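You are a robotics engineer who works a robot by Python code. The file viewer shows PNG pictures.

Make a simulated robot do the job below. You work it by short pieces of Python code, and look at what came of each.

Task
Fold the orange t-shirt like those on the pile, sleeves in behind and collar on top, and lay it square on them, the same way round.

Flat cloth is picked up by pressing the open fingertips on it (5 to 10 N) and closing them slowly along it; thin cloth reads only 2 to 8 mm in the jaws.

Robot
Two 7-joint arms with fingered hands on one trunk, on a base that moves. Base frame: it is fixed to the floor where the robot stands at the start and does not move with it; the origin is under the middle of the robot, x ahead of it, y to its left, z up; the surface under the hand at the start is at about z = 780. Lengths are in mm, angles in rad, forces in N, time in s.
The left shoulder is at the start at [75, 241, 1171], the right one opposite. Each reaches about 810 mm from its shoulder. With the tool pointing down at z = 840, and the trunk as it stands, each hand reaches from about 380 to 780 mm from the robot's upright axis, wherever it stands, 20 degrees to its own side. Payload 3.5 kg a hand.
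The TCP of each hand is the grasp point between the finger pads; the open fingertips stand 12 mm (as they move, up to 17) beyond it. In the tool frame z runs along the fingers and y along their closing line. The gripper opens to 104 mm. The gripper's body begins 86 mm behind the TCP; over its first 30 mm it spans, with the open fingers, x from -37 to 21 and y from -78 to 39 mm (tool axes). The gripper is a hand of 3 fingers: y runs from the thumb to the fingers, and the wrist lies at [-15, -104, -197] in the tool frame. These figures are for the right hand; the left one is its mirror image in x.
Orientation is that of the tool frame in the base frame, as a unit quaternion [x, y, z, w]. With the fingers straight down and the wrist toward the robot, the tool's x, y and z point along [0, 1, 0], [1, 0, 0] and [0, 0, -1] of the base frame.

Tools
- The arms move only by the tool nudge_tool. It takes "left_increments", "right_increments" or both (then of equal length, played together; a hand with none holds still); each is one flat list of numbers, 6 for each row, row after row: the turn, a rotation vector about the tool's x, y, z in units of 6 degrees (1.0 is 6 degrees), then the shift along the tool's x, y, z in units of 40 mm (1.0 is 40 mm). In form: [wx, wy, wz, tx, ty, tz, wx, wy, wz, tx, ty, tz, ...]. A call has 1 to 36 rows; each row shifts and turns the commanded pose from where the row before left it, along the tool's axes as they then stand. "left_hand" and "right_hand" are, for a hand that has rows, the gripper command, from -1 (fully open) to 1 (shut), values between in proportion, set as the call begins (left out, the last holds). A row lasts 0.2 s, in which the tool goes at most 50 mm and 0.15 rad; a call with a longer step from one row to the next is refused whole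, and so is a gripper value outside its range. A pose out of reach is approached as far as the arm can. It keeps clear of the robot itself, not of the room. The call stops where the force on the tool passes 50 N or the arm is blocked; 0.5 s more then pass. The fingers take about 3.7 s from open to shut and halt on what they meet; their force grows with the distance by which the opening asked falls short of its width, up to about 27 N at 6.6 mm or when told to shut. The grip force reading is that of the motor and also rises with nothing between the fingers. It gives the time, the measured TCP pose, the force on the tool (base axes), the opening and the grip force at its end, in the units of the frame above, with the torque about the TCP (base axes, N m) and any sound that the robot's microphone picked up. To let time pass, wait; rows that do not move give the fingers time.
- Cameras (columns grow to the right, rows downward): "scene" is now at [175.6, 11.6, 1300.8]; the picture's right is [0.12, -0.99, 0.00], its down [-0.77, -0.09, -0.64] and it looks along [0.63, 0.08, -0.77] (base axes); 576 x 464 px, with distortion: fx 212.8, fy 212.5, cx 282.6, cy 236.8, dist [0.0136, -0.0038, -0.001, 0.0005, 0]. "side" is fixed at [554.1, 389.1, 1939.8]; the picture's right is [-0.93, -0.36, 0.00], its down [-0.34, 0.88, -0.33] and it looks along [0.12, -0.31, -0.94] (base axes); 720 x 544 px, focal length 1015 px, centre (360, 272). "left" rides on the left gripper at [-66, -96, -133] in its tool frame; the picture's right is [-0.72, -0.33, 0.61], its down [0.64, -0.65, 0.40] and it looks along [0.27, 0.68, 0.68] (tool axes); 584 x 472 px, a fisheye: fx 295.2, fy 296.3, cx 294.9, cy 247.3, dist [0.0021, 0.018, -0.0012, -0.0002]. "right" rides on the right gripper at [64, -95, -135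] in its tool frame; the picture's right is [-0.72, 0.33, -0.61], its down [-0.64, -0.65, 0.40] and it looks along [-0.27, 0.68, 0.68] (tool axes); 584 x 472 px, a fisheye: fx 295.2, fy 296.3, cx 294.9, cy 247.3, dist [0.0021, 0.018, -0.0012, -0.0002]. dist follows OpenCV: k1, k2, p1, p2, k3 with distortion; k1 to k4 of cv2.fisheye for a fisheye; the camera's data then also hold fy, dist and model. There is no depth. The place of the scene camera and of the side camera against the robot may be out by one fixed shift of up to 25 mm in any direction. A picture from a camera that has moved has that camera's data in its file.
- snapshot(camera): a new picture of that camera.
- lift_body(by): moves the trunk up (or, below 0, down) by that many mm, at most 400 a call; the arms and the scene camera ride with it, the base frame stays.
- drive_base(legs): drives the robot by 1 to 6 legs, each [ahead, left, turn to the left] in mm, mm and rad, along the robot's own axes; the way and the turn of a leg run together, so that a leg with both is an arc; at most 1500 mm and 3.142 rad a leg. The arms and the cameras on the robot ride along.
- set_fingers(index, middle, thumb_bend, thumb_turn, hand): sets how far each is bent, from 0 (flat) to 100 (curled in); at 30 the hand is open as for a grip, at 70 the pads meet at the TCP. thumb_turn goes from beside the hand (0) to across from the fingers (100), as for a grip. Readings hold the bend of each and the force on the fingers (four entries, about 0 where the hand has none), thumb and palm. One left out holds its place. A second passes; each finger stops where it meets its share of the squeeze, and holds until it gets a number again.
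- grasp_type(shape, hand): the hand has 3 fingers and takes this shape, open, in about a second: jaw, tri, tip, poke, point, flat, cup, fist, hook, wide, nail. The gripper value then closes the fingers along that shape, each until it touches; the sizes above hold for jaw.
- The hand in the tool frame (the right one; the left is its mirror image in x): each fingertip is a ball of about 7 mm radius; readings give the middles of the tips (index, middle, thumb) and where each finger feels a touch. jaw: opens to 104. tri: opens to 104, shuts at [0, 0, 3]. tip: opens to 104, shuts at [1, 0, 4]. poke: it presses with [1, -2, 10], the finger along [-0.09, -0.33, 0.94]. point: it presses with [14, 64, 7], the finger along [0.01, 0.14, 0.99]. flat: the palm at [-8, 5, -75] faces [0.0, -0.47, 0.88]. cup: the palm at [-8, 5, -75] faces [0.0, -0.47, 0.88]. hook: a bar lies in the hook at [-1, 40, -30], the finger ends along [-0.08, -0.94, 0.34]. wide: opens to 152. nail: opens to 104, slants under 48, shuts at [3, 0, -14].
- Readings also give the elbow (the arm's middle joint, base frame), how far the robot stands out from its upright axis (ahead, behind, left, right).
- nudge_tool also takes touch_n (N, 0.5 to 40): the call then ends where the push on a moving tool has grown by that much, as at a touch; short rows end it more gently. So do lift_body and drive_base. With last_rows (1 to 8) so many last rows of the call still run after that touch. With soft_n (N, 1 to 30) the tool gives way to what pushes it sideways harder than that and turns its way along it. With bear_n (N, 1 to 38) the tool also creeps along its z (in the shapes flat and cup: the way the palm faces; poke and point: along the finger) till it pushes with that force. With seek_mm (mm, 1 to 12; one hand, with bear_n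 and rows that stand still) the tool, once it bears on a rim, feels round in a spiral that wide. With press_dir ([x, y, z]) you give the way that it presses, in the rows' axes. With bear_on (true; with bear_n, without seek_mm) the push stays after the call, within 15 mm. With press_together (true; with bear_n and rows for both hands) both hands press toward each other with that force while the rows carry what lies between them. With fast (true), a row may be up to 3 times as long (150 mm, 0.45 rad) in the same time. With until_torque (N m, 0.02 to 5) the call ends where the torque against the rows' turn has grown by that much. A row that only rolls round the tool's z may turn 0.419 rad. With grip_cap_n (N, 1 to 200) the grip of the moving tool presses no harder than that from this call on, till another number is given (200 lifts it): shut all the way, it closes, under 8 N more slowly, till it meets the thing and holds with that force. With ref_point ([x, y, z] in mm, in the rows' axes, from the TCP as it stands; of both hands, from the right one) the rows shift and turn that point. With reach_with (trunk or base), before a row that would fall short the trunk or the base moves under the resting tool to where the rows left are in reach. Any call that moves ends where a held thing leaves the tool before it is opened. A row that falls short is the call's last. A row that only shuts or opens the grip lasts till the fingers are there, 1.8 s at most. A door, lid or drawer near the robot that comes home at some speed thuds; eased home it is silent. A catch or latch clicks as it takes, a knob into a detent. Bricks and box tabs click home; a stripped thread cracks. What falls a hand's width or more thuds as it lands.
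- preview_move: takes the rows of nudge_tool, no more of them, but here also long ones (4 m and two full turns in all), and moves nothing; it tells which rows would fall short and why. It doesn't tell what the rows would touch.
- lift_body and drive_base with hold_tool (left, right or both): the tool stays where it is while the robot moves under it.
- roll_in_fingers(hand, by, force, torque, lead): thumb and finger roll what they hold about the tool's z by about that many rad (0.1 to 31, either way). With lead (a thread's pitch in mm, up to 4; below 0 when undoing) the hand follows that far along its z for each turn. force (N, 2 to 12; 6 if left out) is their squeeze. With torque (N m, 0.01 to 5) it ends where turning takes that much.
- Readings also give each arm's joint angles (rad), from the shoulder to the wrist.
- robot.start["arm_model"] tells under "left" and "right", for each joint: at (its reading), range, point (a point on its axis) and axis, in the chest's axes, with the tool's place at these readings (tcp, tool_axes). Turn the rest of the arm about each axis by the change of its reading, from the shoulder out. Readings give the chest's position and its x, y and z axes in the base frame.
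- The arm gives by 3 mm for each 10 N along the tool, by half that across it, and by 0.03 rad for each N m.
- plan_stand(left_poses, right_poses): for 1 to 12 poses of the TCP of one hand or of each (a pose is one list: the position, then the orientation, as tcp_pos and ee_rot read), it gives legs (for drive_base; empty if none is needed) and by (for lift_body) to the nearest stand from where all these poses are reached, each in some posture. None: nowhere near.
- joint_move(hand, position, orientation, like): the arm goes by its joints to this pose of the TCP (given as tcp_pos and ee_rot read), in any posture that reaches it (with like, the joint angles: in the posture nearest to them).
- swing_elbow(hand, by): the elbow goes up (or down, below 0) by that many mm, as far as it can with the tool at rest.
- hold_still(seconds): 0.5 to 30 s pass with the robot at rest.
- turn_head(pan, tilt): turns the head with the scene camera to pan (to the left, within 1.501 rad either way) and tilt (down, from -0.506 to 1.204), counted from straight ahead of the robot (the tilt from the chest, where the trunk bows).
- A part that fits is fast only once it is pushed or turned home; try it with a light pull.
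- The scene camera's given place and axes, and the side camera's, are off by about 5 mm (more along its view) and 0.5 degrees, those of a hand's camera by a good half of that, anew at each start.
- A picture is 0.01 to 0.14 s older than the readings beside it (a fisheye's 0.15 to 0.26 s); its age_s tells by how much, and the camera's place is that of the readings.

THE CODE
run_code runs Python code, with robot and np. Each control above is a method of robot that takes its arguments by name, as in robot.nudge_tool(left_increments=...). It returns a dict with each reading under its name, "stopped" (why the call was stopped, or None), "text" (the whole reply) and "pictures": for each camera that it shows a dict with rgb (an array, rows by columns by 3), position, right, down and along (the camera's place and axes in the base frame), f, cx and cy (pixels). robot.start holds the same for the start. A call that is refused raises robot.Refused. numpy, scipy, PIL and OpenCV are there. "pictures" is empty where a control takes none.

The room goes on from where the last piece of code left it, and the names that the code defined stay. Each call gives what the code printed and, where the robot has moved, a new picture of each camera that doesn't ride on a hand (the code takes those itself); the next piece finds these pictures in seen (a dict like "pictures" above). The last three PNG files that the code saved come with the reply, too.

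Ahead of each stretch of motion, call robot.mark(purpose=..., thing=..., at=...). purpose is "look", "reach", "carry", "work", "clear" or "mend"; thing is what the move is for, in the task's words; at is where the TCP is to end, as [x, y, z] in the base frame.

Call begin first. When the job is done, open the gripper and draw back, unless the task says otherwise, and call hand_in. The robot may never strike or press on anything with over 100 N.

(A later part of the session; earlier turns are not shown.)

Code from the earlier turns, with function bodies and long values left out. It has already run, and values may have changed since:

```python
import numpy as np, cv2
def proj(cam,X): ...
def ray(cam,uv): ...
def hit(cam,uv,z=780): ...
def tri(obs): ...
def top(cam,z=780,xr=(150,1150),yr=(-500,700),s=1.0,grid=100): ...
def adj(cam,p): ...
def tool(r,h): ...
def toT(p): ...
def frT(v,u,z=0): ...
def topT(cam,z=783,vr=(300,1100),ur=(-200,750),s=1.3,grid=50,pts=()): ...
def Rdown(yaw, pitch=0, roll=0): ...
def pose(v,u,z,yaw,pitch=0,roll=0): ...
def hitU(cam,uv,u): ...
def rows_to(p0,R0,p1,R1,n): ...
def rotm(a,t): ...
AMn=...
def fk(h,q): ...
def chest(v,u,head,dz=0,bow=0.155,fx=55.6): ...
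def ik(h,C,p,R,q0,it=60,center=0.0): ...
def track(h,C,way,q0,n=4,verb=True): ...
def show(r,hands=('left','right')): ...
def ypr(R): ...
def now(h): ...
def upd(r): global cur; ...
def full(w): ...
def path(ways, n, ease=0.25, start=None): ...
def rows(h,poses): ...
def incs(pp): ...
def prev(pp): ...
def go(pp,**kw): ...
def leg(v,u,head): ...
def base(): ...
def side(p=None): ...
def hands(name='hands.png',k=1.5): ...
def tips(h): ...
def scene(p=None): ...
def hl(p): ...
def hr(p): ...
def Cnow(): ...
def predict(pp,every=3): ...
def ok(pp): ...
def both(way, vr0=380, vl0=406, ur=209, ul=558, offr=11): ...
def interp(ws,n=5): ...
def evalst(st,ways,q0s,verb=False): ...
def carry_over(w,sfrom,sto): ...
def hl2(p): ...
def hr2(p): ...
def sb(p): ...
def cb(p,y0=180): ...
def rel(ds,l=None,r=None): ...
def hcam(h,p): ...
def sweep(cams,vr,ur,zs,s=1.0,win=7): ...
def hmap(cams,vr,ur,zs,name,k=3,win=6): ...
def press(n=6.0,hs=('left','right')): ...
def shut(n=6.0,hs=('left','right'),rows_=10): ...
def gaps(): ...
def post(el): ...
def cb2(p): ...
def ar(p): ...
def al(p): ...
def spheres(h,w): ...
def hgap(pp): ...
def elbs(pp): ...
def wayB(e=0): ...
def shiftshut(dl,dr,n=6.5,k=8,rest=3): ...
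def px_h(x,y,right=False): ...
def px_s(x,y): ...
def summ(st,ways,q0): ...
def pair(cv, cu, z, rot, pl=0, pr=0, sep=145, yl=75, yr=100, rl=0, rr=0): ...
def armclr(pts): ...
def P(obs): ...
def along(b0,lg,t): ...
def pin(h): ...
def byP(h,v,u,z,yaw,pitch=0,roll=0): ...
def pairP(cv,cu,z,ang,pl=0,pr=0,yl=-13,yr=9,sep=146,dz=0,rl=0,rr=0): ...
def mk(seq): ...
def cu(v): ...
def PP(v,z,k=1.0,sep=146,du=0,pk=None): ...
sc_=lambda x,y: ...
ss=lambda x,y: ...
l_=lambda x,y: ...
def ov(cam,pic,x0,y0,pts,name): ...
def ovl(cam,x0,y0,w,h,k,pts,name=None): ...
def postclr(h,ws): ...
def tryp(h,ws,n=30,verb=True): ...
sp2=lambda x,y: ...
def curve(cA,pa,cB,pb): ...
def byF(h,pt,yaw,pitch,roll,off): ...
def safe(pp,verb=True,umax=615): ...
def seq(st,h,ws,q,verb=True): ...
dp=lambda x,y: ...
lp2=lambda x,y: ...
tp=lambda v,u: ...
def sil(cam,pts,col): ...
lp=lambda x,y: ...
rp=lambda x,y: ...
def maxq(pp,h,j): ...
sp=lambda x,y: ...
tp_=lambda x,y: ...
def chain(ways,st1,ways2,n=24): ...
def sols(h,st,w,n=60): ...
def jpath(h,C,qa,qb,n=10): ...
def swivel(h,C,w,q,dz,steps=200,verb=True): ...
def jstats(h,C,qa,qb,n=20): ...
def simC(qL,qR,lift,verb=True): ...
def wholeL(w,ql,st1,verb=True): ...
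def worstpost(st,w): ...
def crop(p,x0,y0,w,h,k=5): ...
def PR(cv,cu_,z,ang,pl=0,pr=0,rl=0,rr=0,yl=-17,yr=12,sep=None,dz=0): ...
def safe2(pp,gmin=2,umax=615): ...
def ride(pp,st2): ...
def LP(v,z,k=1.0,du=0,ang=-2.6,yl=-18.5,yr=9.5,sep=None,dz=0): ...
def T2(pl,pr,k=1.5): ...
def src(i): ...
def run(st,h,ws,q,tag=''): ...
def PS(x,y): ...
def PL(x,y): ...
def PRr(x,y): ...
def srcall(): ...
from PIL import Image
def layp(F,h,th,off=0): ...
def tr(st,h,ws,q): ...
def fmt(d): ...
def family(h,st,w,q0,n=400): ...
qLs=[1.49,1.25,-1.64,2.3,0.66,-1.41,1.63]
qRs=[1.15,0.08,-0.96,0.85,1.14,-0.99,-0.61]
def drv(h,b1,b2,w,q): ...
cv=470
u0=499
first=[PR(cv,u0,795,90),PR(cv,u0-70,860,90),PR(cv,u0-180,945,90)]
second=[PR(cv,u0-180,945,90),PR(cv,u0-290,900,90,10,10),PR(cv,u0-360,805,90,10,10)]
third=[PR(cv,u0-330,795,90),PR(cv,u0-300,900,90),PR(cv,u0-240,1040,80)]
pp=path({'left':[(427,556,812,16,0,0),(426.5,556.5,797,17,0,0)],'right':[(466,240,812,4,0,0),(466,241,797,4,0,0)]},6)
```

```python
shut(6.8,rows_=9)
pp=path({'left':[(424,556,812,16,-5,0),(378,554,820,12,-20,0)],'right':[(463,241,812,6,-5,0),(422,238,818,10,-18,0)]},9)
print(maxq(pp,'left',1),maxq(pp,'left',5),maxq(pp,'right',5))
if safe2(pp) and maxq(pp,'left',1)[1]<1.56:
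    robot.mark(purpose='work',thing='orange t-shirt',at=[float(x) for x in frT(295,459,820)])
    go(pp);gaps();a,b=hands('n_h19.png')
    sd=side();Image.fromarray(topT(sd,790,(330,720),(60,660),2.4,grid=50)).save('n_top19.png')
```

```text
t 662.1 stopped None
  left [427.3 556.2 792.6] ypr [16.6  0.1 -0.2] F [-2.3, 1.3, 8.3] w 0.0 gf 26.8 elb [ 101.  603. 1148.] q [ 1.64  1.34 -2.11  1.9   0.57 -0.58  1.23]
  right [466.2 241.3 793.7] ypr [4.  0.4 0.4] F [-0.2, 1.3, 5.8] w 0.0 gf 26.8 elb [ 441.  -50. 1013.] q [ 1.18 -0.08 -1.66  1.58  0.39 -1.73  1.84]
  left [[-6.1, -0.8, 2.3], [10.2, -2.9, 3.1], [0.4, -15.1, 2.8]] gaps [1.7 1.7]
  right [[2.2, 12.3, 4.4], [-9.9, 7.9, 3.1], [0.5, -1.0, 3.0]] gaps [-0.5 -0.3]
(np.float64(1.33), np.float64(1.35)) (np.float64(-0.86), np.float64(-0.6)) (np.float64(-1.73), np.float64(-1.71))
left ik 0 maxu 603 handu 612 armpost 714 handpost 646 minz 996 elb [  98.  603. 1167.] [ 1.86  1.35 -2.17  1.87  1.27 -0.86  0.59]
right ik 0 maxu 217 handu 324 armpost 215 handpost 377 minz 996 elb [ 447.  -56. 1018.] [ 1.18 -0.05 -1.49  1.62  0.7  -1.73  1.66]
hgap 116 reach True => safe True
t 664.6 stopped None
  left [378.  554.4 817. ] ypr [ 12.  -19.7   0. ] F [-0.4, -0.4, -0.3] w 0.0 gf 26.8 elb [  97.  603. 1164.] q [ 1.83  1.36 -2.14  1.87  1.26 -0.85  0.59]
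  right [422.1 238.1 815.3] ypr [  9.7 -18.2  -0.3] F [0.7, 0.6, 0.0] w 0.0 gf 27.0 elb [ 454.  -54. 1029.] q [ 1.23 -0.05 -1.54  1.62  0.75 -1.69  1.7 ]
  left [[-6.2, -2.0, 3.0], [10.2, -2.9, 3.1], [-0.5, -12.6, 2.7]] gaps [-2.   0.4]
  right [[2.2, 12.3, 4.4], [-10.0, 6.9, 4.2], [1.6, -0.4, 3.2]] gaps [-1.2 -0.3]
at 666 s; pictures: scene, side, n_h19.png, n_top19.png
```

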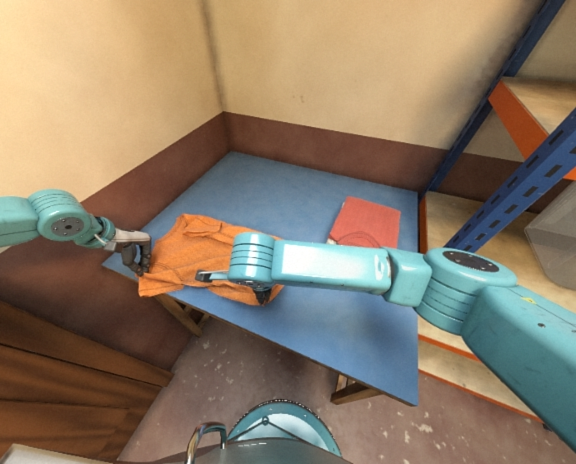

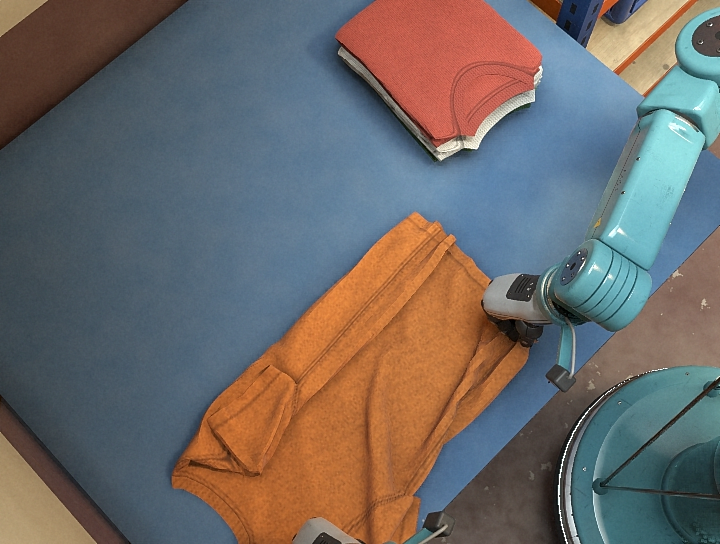

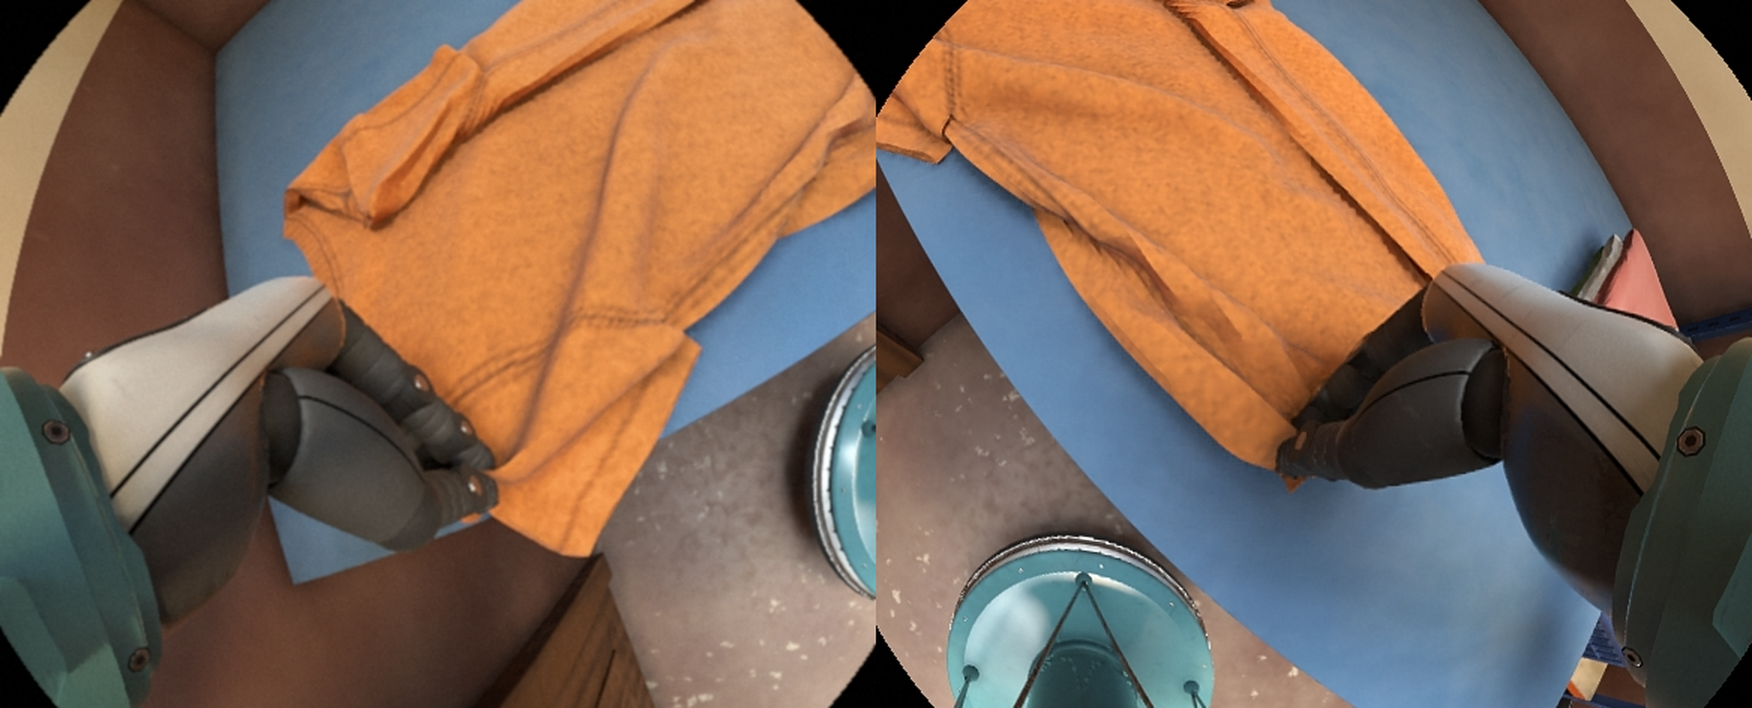

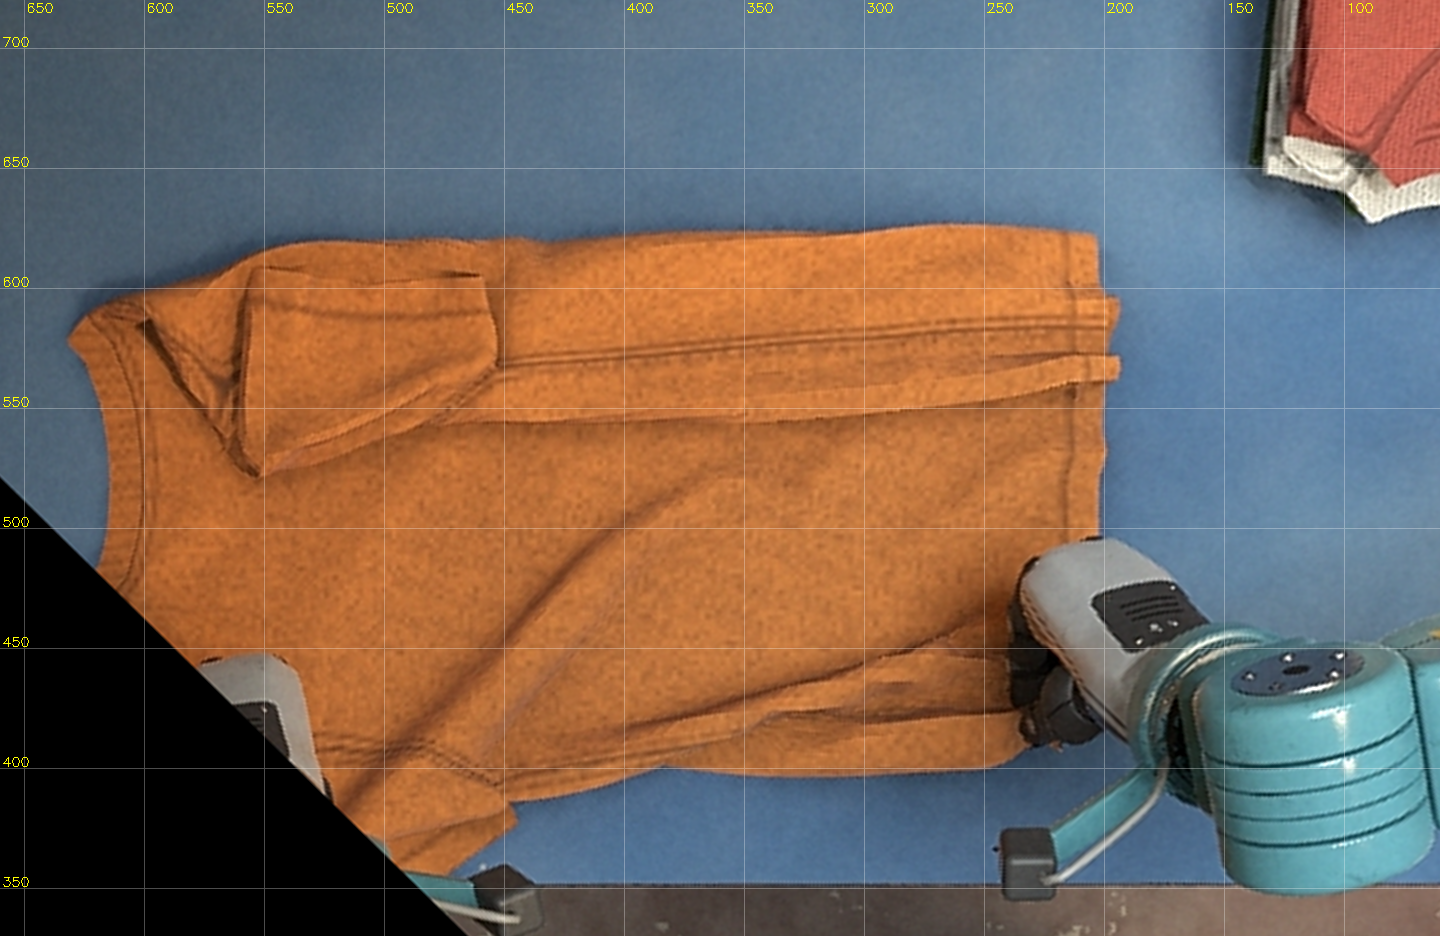

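```python
cv=470;u0=549
first=[PR(cv,u0,795,90),PR(cv,u0-70,860,90,5,5),PR(cv,u0-180,945,90,15,15)]
second=[first[-1],PR(cv,u0-290,900,90,15,15),PR(cv,u0-360,805,90,10,10)]
third=[PR(cv,u0-330,795,90),PR(cv,u0-300,900,90),PR(cv,u0-240,1040,80)]
for b1 in [(90,135,36),(100,125,36)]:
  for b2 in [(60,-30,35),(60,-50,35)]:
    print(b1,b2)
    for h,i,q0 in(('left',0,[0.45,0.1,-0.54,1.86,-0.37,-1.78,1.05]),('left',0,qLs),('right',1,qRs)):
        d=tr(b1,h,[p[i] for p in first],q0);q,s_=drv(h,b1,b2,first[-1][i],d['q']);d2=tr(b2,h,[p[i] for p in second],q);d3=tr(b2,h,[p[i] for p in third],d2['q'])
        print('  ',h[0],fmt(d),'|',s_,'|',fmt(d2),'|',fmt(d3))
```

```text
(90, 135, 36) (60, -30, 35)
   l e 23 u448 p492 q2 0.07 q4 1.8-2.0 m0.03 ah253 q6 1.78 | drive e18 u288 p474 | e  0 u209 p359 q2 -0.27 q4 1.6-2.0 m0.03 ah291 q6 1.78 | e 62 u207 p389 q2 -0.36 q4 1.7-2.0 m0.03 ah334 q6 1.77
   l e  0 u620 p474 q2 0.50 q4 1.8-2.0 m0.03 ah262 q6 1.68 | drive e0 u473 p474 | e  0 u416 p360 q2 0.24 q4 1.6-2.0 m0.13 ah291 q6 1.70 | e  0 u432 p389 q2 0.37 q4 1.7-2.0 m0.32 ah334 q6 1.59
   r e  0 u195 p144 q2 0.65 q4 0.6-1.9 m0.26 ah450 q6 0.93 | drive e0 u0 p146 | e  0 u-36 p131 q2 0.59 q4 1.1-1.6 m0.52 ah475 q6 0.95 | e  0 u-51 p135 q2 0.44 q4 1.4-1.5 m0.54 ah505 q6 1.08
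(90, 135, 36) (60, -50, 35)
   l e 23 u448 p492 q2 0.07 q4 1.8-2.0 m0.03 ah253 q6 1.78 | drive e17 u287 p474 | e  0 u199 p359 q2 -0.25 q4 1.7-2.0 m0.04 ah302 q6 1.74 | e 55 u195 p389 q2 -0.36 q4 1.7-2.0 m0.03 ah345 q6 1.73
   l e  0 u620 p474 q2 0.50 q4 1.8-2.0 m0.03 ah262 q6 1.68 | drive e0 u472 p474 | e  0 u406 p360 q2 0.29 q4 1.7-2.0 m0.19 ah302 q6 1.66 | e  0 u420 p389 q2 0.42 q4 1.7-2.0 m0.36 ah345 q6 1.57
   r e  0 u195 p144 q2 0.65 q4 0.6-1.9 m0.26 ah450 q6 0.93 | drive e0 u0 p146 | e  0 u-35 p131 q2 0.53 q4 1.0-1.6 m0.44 ah487 q6 0.95 | e  0 u-54 p138 q2 0.38 q4 1.3-1.4 m0.56 ah517 q6 1.07
(100, 125, 36) (60, -30, 35)
   l e 17 u443 p487 q2 0.10 q4 1.9-2.1 m0.03 ah253 q6 1.77 | drive e12 u278 p474 | e  0 u205 p359 q2 -0.28 q4 1.6-2.0 m0.03 ah291 q6 1.78 | e 62 u207 p389 q2 -0.36 q4 1.7-2.0 m0.03 ah334 q6 1.77
   l e  0 u617 p474 q2 0.55 q4 1.9-2.1 m0.03 ah260 q6 1.67 | drive e0 u473 p474 | e  0 u416 p360 q2 0.24 q4 1.6-2.0 m0.13 ah291 q6 1.70 | e  0 u432 p389 q2 0.37 q4 1.7-2.0 m0.32 ah334 q6 1.59
   r e  0 u195 p137 q2 0.62 q4 0.5-1.9 m0.21 ah447 q6 0.92 | drive e0 u0 p140 | e  0 u-36 p131 q2 0.59 q4 1.1-1.6 m0.52 ah475 q6 0.94 | e  0 u-51 p134 q2 0.44 q4 1.4-1.5 m0.54 ah505 q6 1.08
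(100, 125, 36) (60, -50, 35)
   l e 17 u443 p487 q2 0.10 q4 1.9-2.1 m0.03 ah253 q6 1.77 | drive e12 u276 p474 | e  0 u195 p359 q2 -0.26 q4 1.7-2.0 m0.03 ah302 q6 1.73 | e 55 u195 p389 q2 -0.37 q4 1.7-2.0 m0.03 ah345 q6 1.72
   l e  0 u617 p474 q2 0.55 q4 1.9-2.1 m0.03 ah260 q6 1.67 | drive e0 u472 p474 | e  0 u406 p360 q2 0.29 q4 1.7-2.0 m0.19 ah302 q6 1.66 | e  0 u420 p389 q2 0.42 q4 1.7-2.0 m0.36 ah345 q6 1.57
   r e  0 u195 p137 q2 0.62 q4 0.5-1.9 m0.21 ah447 q6 0.92 | drive e0 u0 p140 | e  0 u-35 p131 q2 0.53 q4 1.0-1.6 m0.44 ah487 q6 0.95 | e  0 u-54 p138 q2 0.38 q4 1.3-1.4 m0.56 ah517 q6 1.07
at 666 s; pictures: none, as the robot has not moved
```

```python
S=(11,-4,14.2);print(ride(None,S),leg(*S),[carry_over(now(h),tuple(base()),S).round(0) for h in('left','right')])
pc,mu=ride(None,S)
if pc>75 and mu<612:
    r=upd(robot.drive_base(legs=[leg(*S)]));show(r);print(base());gaps();a,b=hands('n_h20.png')
    sd=side();Image.fromarray(topT(sd,790,(300,680),(60,660),2.6,grid=20)).save('n_top20.png')
```

```text
(215, 602) [-73.26571475787838, -35.06213585399492, -0.015339562594155809] [array([324., 497., 817.,  11., -20.,   0.]), array([363., 180., 815.,   9., -18.,  -0.])]
t 667.1 stopped None
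  left [324.  497.9 816.3] ypr [ 11.1 -19.8  -0.1] F [-1.6, -0.4, -0.4] w 0.0 gf 27.3 elb [  44.  551. 1164.] q [ 1.83  1.36 -2.14  1.87  1.26 -0.85  0.59]
  right [362.9 180.7 814.2] ypr [  8.9 -18.5  -0.1] F [0.8, 0.6, 0.6] w 0.0 gf 26.8 elb [ 390. -113. 1028.] q [ 1.23 -0.05 -1.54  1.62  0.75 -1.69  1.7 ]
[11.2 -4.5 14.3]
  left [[-6.2, -2.0, 3.0], [10.2, -2.9, 3.1], [-0.5, -12.6, 2.7]] gaps [-2.   0.4]
  right [[2.2, 12.3, 4.4], [-10.0, 6.9, 4.2], [1.6, -0.4, 3.2]] gaps [-1.2 -0.3]
at 668 s; pictures: scene, side, n_h20.png, n_top20.png
```

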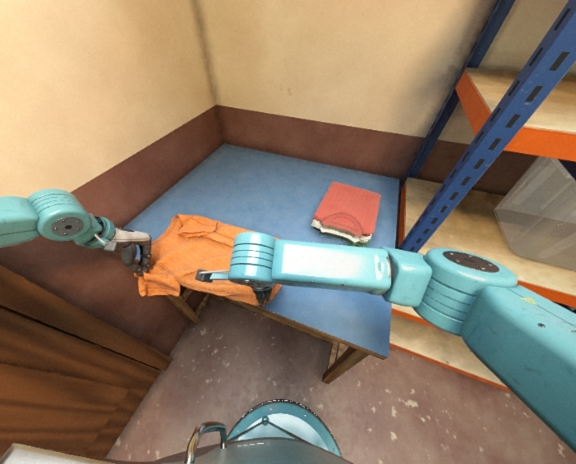

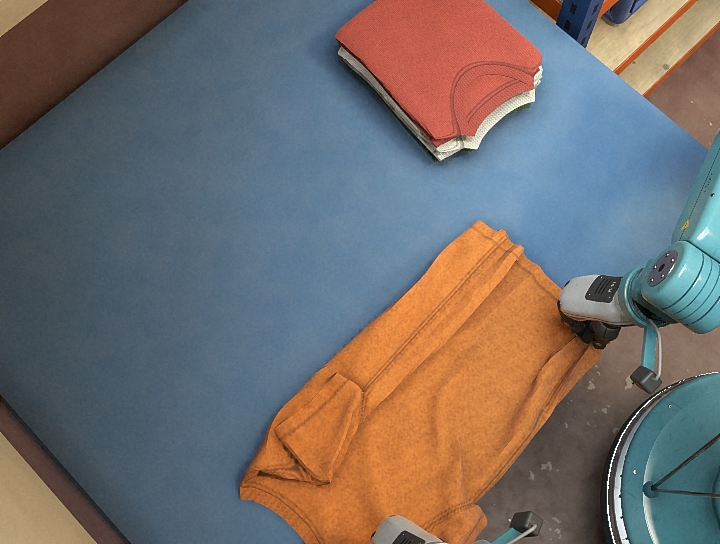

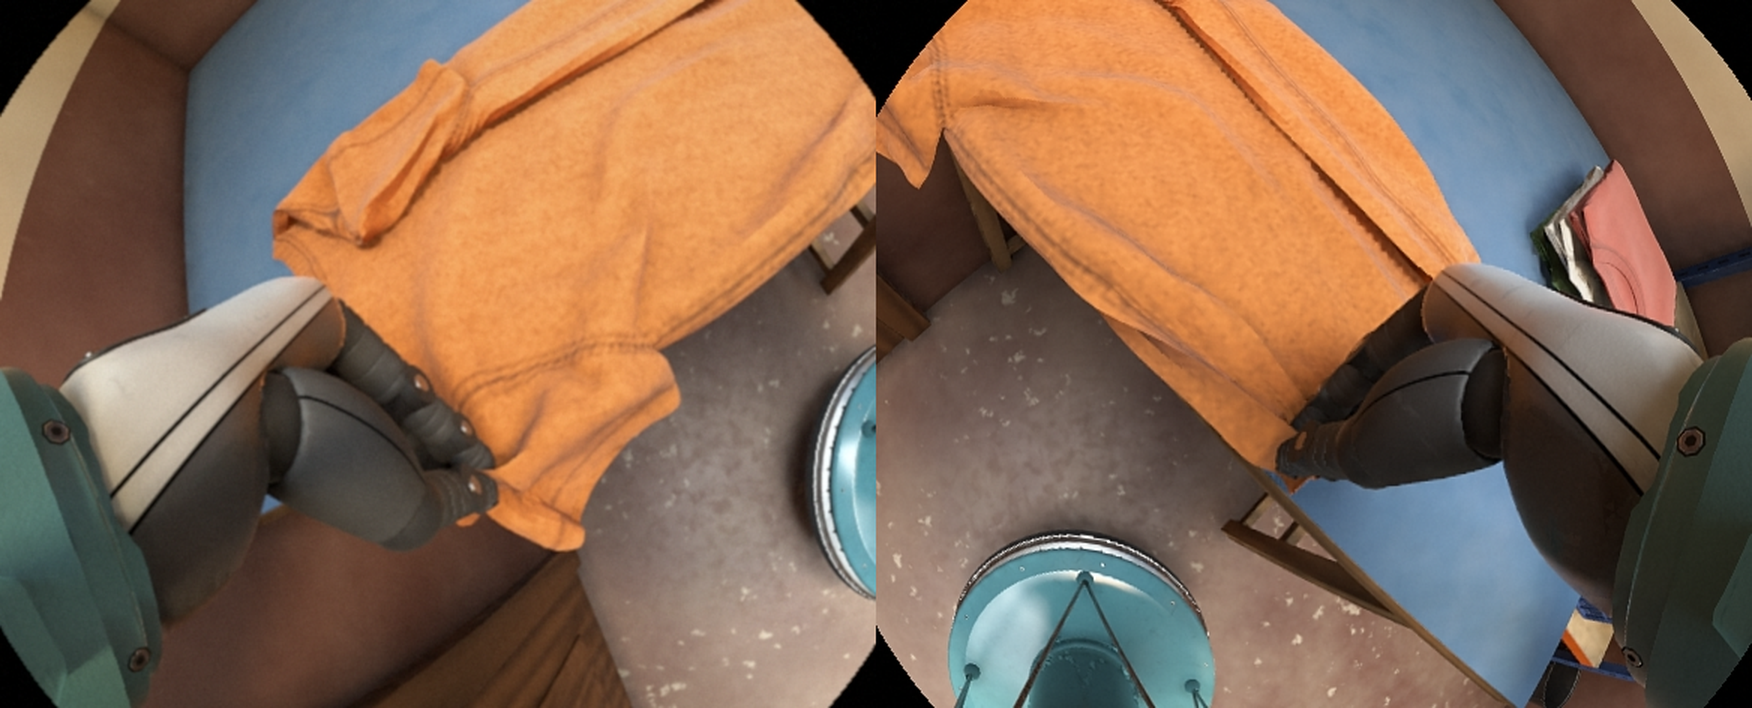

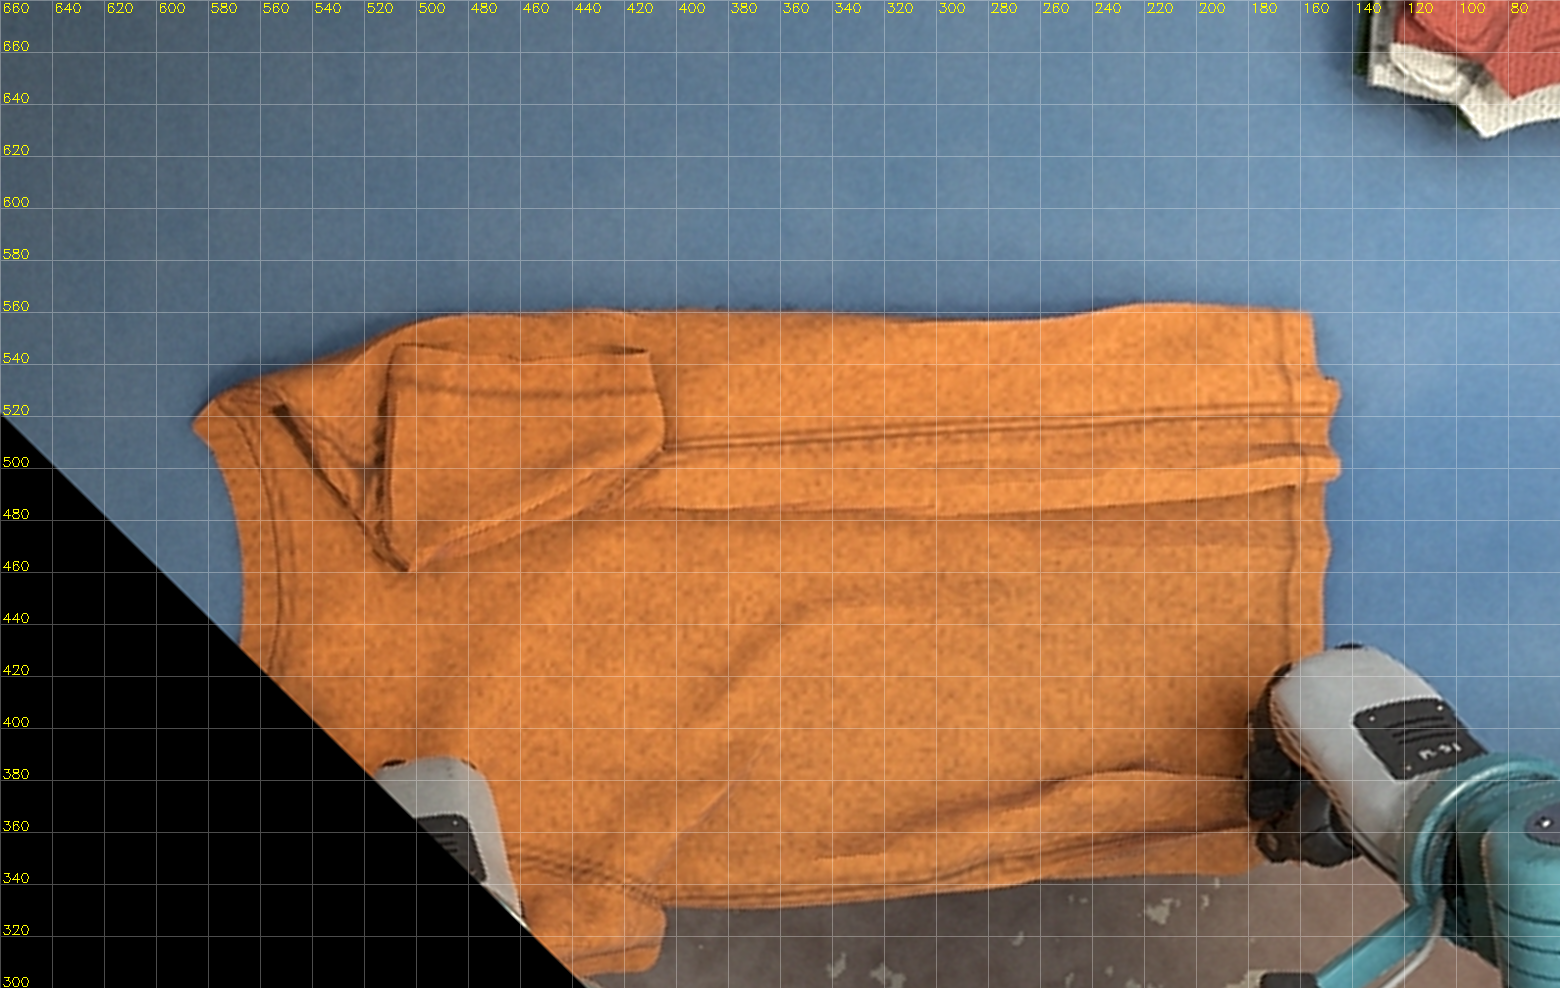

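```python
ways={'left':[(340,499,842,12,-18,0),(380,501,862,12,-14,0)],'right':[(368,175,830,9,-17,0),(388,171,840,9,-14,0)]}
pp=path(ways,8)
print(np.linalg.norm(pp['left'][:,:3]-pp['right'][:,:3],axis=1).round(0),maxq(pp,'left',1),maxq(pp,'left',5),maxq(pp,'right',5))
if safe2(pp) and maxq(pp,'left',1)[1]<1.56:
    robot.mark(purpose='work',thing='orange t-shirt',at=[float(x) for x in frT(462,502,808)])
    go(pp);gaps();a,b=hands('n_h21.png')
    sd=side();Image.fromarray(topT(sd,790,(300,620),(100,640),2.8,grid=20)).save('n_top21.png')
    sc=robot.snapshot(camera='scene')['pictures']['scene']
    Image.fromarray(crop(sc,110,180,220,150,6)).save('n_sc21.png')
```

```text
[321. 323. 325. 326. 328. 329. 330. 331.] (np.float64(1.29), np.float64(1.36)) (np.float64(-0.9), np.float64(-0.86)) (np.float64(-1.73), np.float64(-1.7))
left ik 0 maxu 552 handu 557 armpost 718 handpost 619 minz 1042 elb [  65.  550. 1175.] [ 1.89  1.29 -2.08  1.82  1.29 -0.88  0.61]
right ik 0 maxu 159 handu 262 armpost 248 handpost 351 minz 1029 elb [ 403. -124. 1043.] [ 1.28  0.   -1.52  1.69  0.73 -1.72  1.69]
hgap 137 reach True => safe True
t 673.6 stopped None
  left [379.3 500.7 862.5] ypr [ 11.9 -13.9  -0.3] F [-1.3, -0.2, -0.4] w 0.0 gf 27.1 elb [  64.  549. 1173.] q [ 1.87  1.3  -2.05  1.82  1.28 -0.88  0.61]
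  right [387.5 170.5 840.7] ypr [  9.  -14.    0.1] F [-0.6, 1.0, -0.4] w 0.0 gf 27.4 elb [ 402. -125. 1042.] q [ 1.28  0.   -1.52  1.69  0.73 -1.73  1.69]
  left [[-6.2, -2.0, 3.0], [10.2, -2.9, 3.1], [-0.5, -12.6, 2.7]] gaps [-2.   0.4]
  right [[2.2, 12.3, 4.4], [-10.0, 6.9, 4.2], [1.6, -0.4, 3.2]] gaps [-1.2 -0.3]
at 675 s; pictures: scene, side, n_h21.png, n_top21.png, n_sc21.png
```

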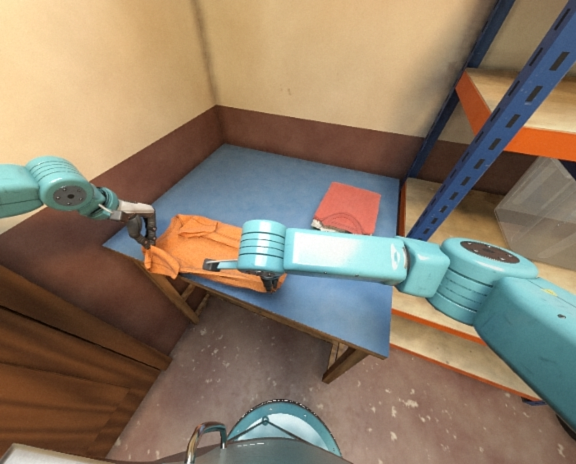

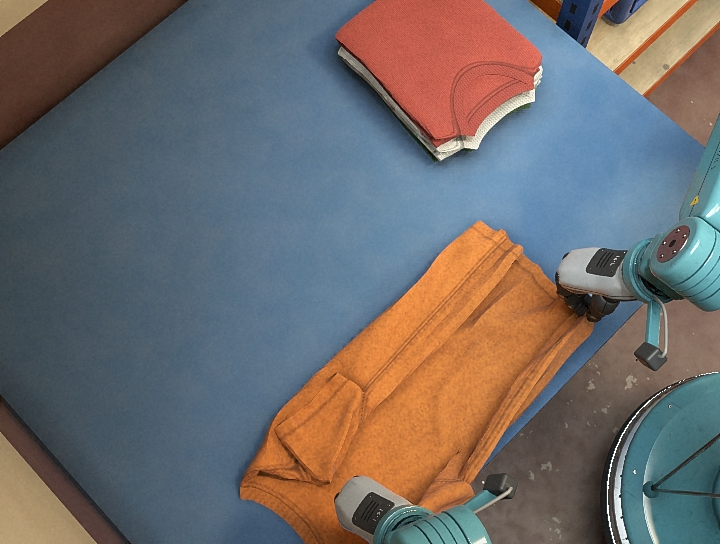

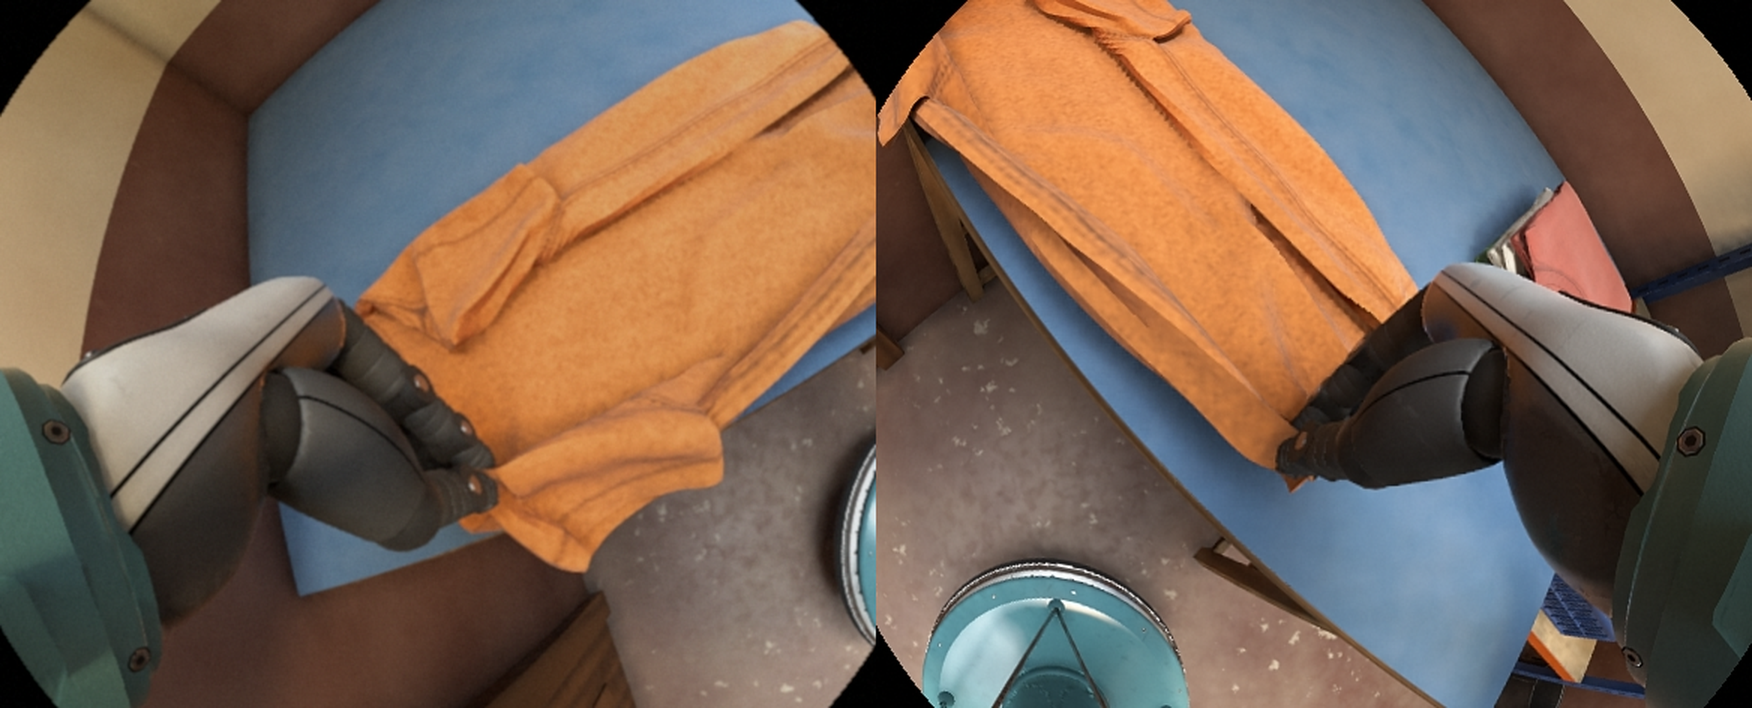

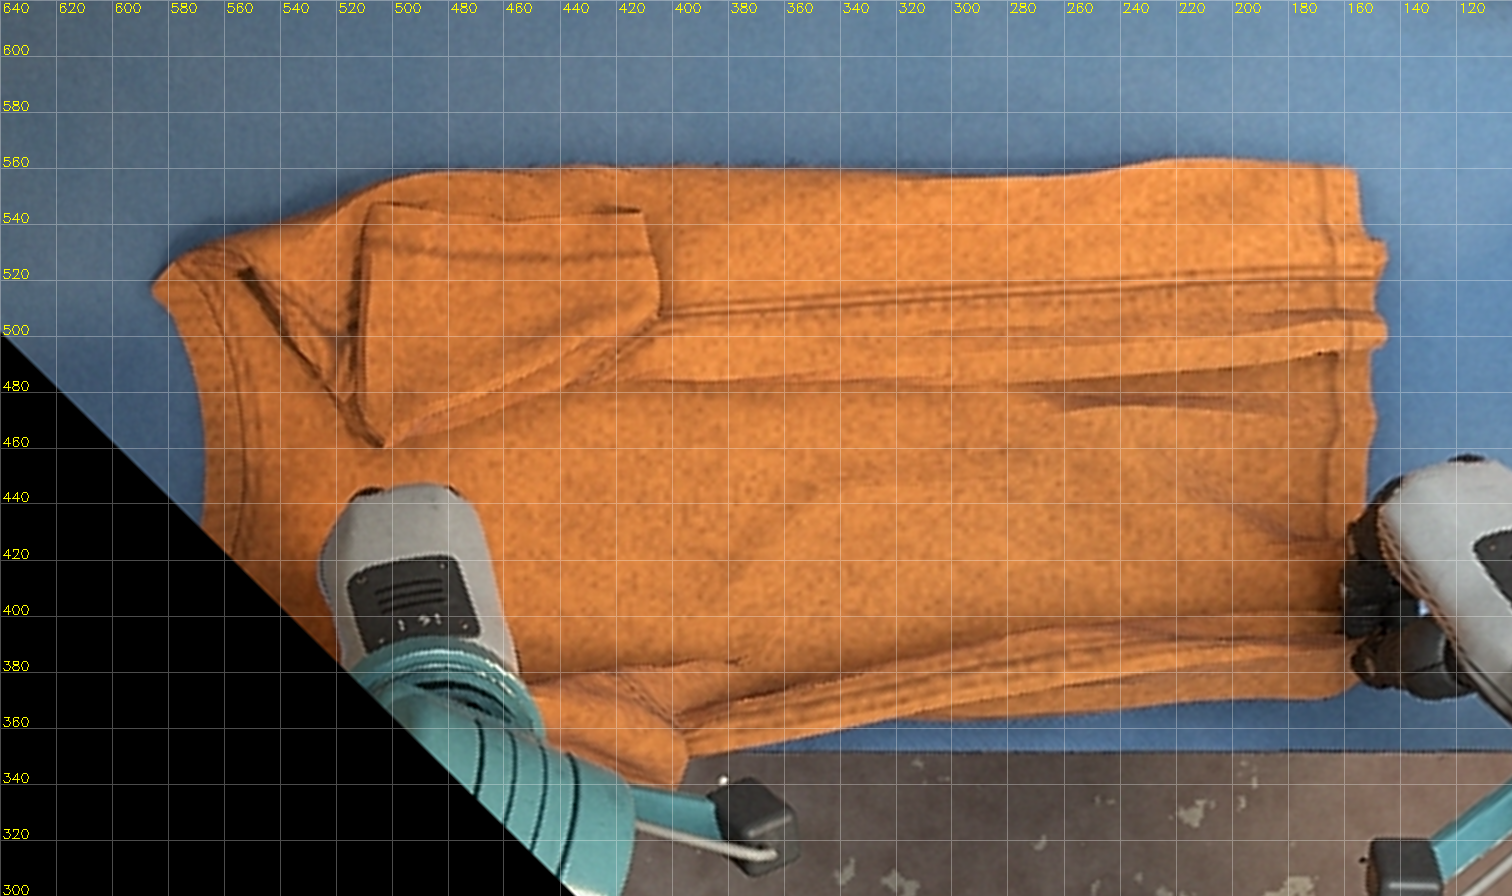

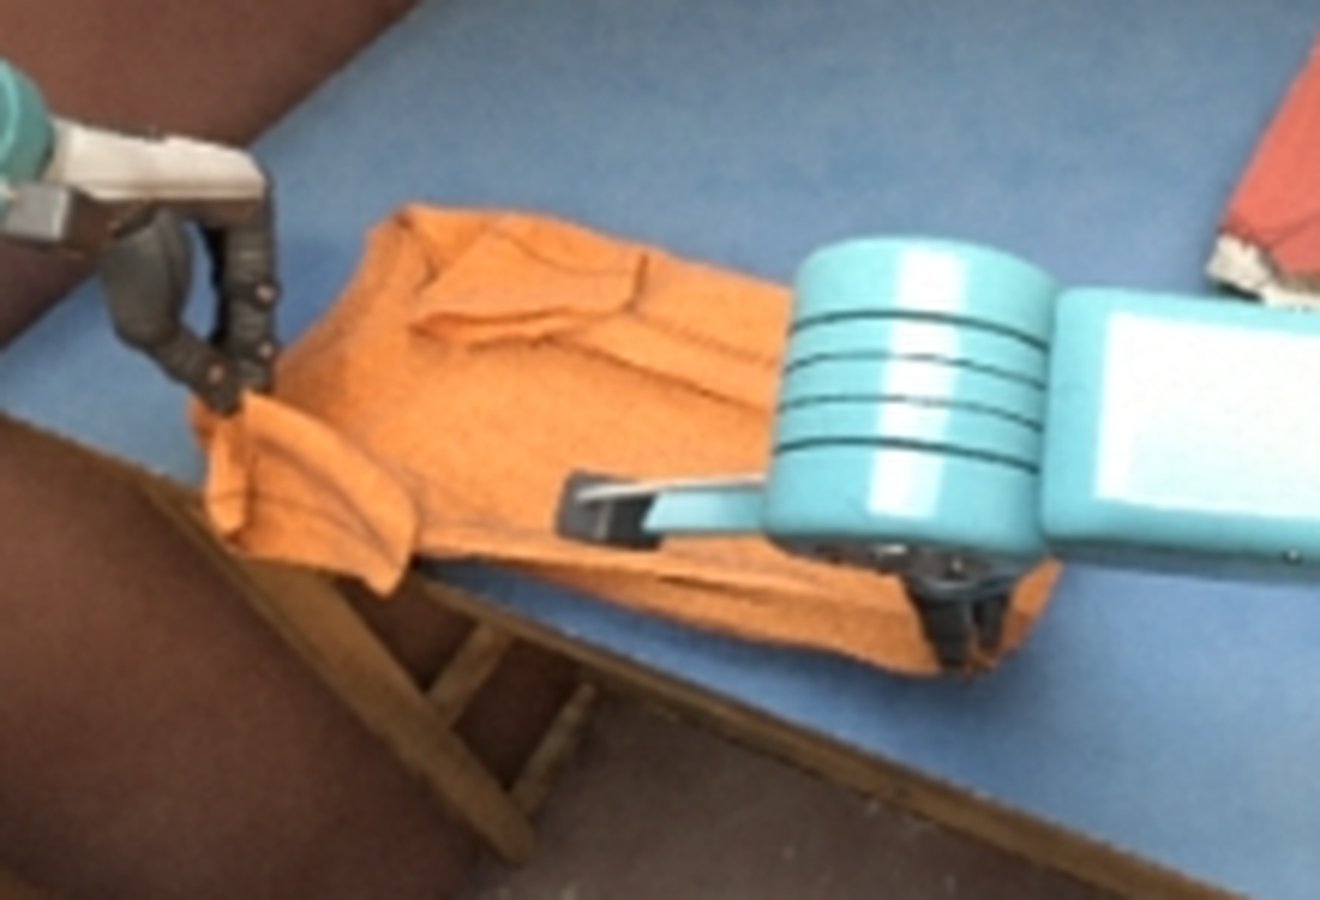

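```python
ways={'left':[(420,504,862,12,-13,0),(456,505,836,12,-12,0)],'right':[(410,166,838,9,-13,0),(428,165,824,9,-12,0)]}
pp=path(ways,8)
print(np.linalg.norm(pp['left'][:,:3]-pp['right'][:,:3],axis=1).round(0),maxq(pp,'left',1),maxq(pp,'left',5),maxq(pp,'right',5))
if safe2(pp) and maxq(pp,'left',1)[1]<1.56:
    go(pp);gaps();a,b=hands('n_h22.png')
    sd=side();Image.fromarray(topT(sd,790,(300,620),(100,640),2.8,grid=20)).save('n_top22.png')
    sc=robot.snapshot(camera='scene')['pictures']['scene']
    Image.fromarray(crop(sc,110,180,220,150,6)).save('n_sc22.png')
```

```text
[332. 335. 338. 339. 340. 341. 341. 341.] (np.float64(1.04), np.float64(1.28)) (np.float64(-0.88), np.float64(-0.76)) (np.float64(-1.72), np.float64(-1.63))
left ik 0 maxu 549 handu 557 armpost 692 handpost 589 minz 1051 elb [ 138.  531. 1165.] [ 1.76  1.04 -2.03  1.5   1.37 -0.76  0.56]
right ik 0 maxu 146 handu 249 armpost 244 handpost 325 minz 1039 elb [ 406. -137. 1042.] [ 1.28  0.04 -1.53  1.61  0.69 -1.63  1.62]
hgap 151 reach True => safe True
t 676.9 stopped None
  left [455.8 504.7 836. ] ypr [ 12.1 -12.2   0.4] F [-1.1, -0.1, 0.1] w 0.0 gf 27.1 elb [ 140.  530. 1166.] q [ 1.78  1.03 -2.05  1.51  1.37 -0.76  0.57]
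  right [427.8 165.1 823.7] ypr [  9.1 -11.7  -0.1] F [0.3, 0.9, 0.6] w 0.0 gf 26.4 elb [ 406. -137. 1040.] q [ 1.28  0.04 -1.53  1.61  0.68 -1.63  1.61]
  left [[-6.2, -2.0, 3.0], [10.2, -2.9, 3.1], [-1.0, -11.9, 2.1]] gaps [-2.8  0.4]
  right [[2.2, 12.3, 4.4], [-10.0, 6.9, 4.2], [1.6, -0.4, 3.2]] gaps [-1.2 -0.3]
at 679 s; pictures: scene, side, n_h22.png, n_top22.png, n_sc22.png
```

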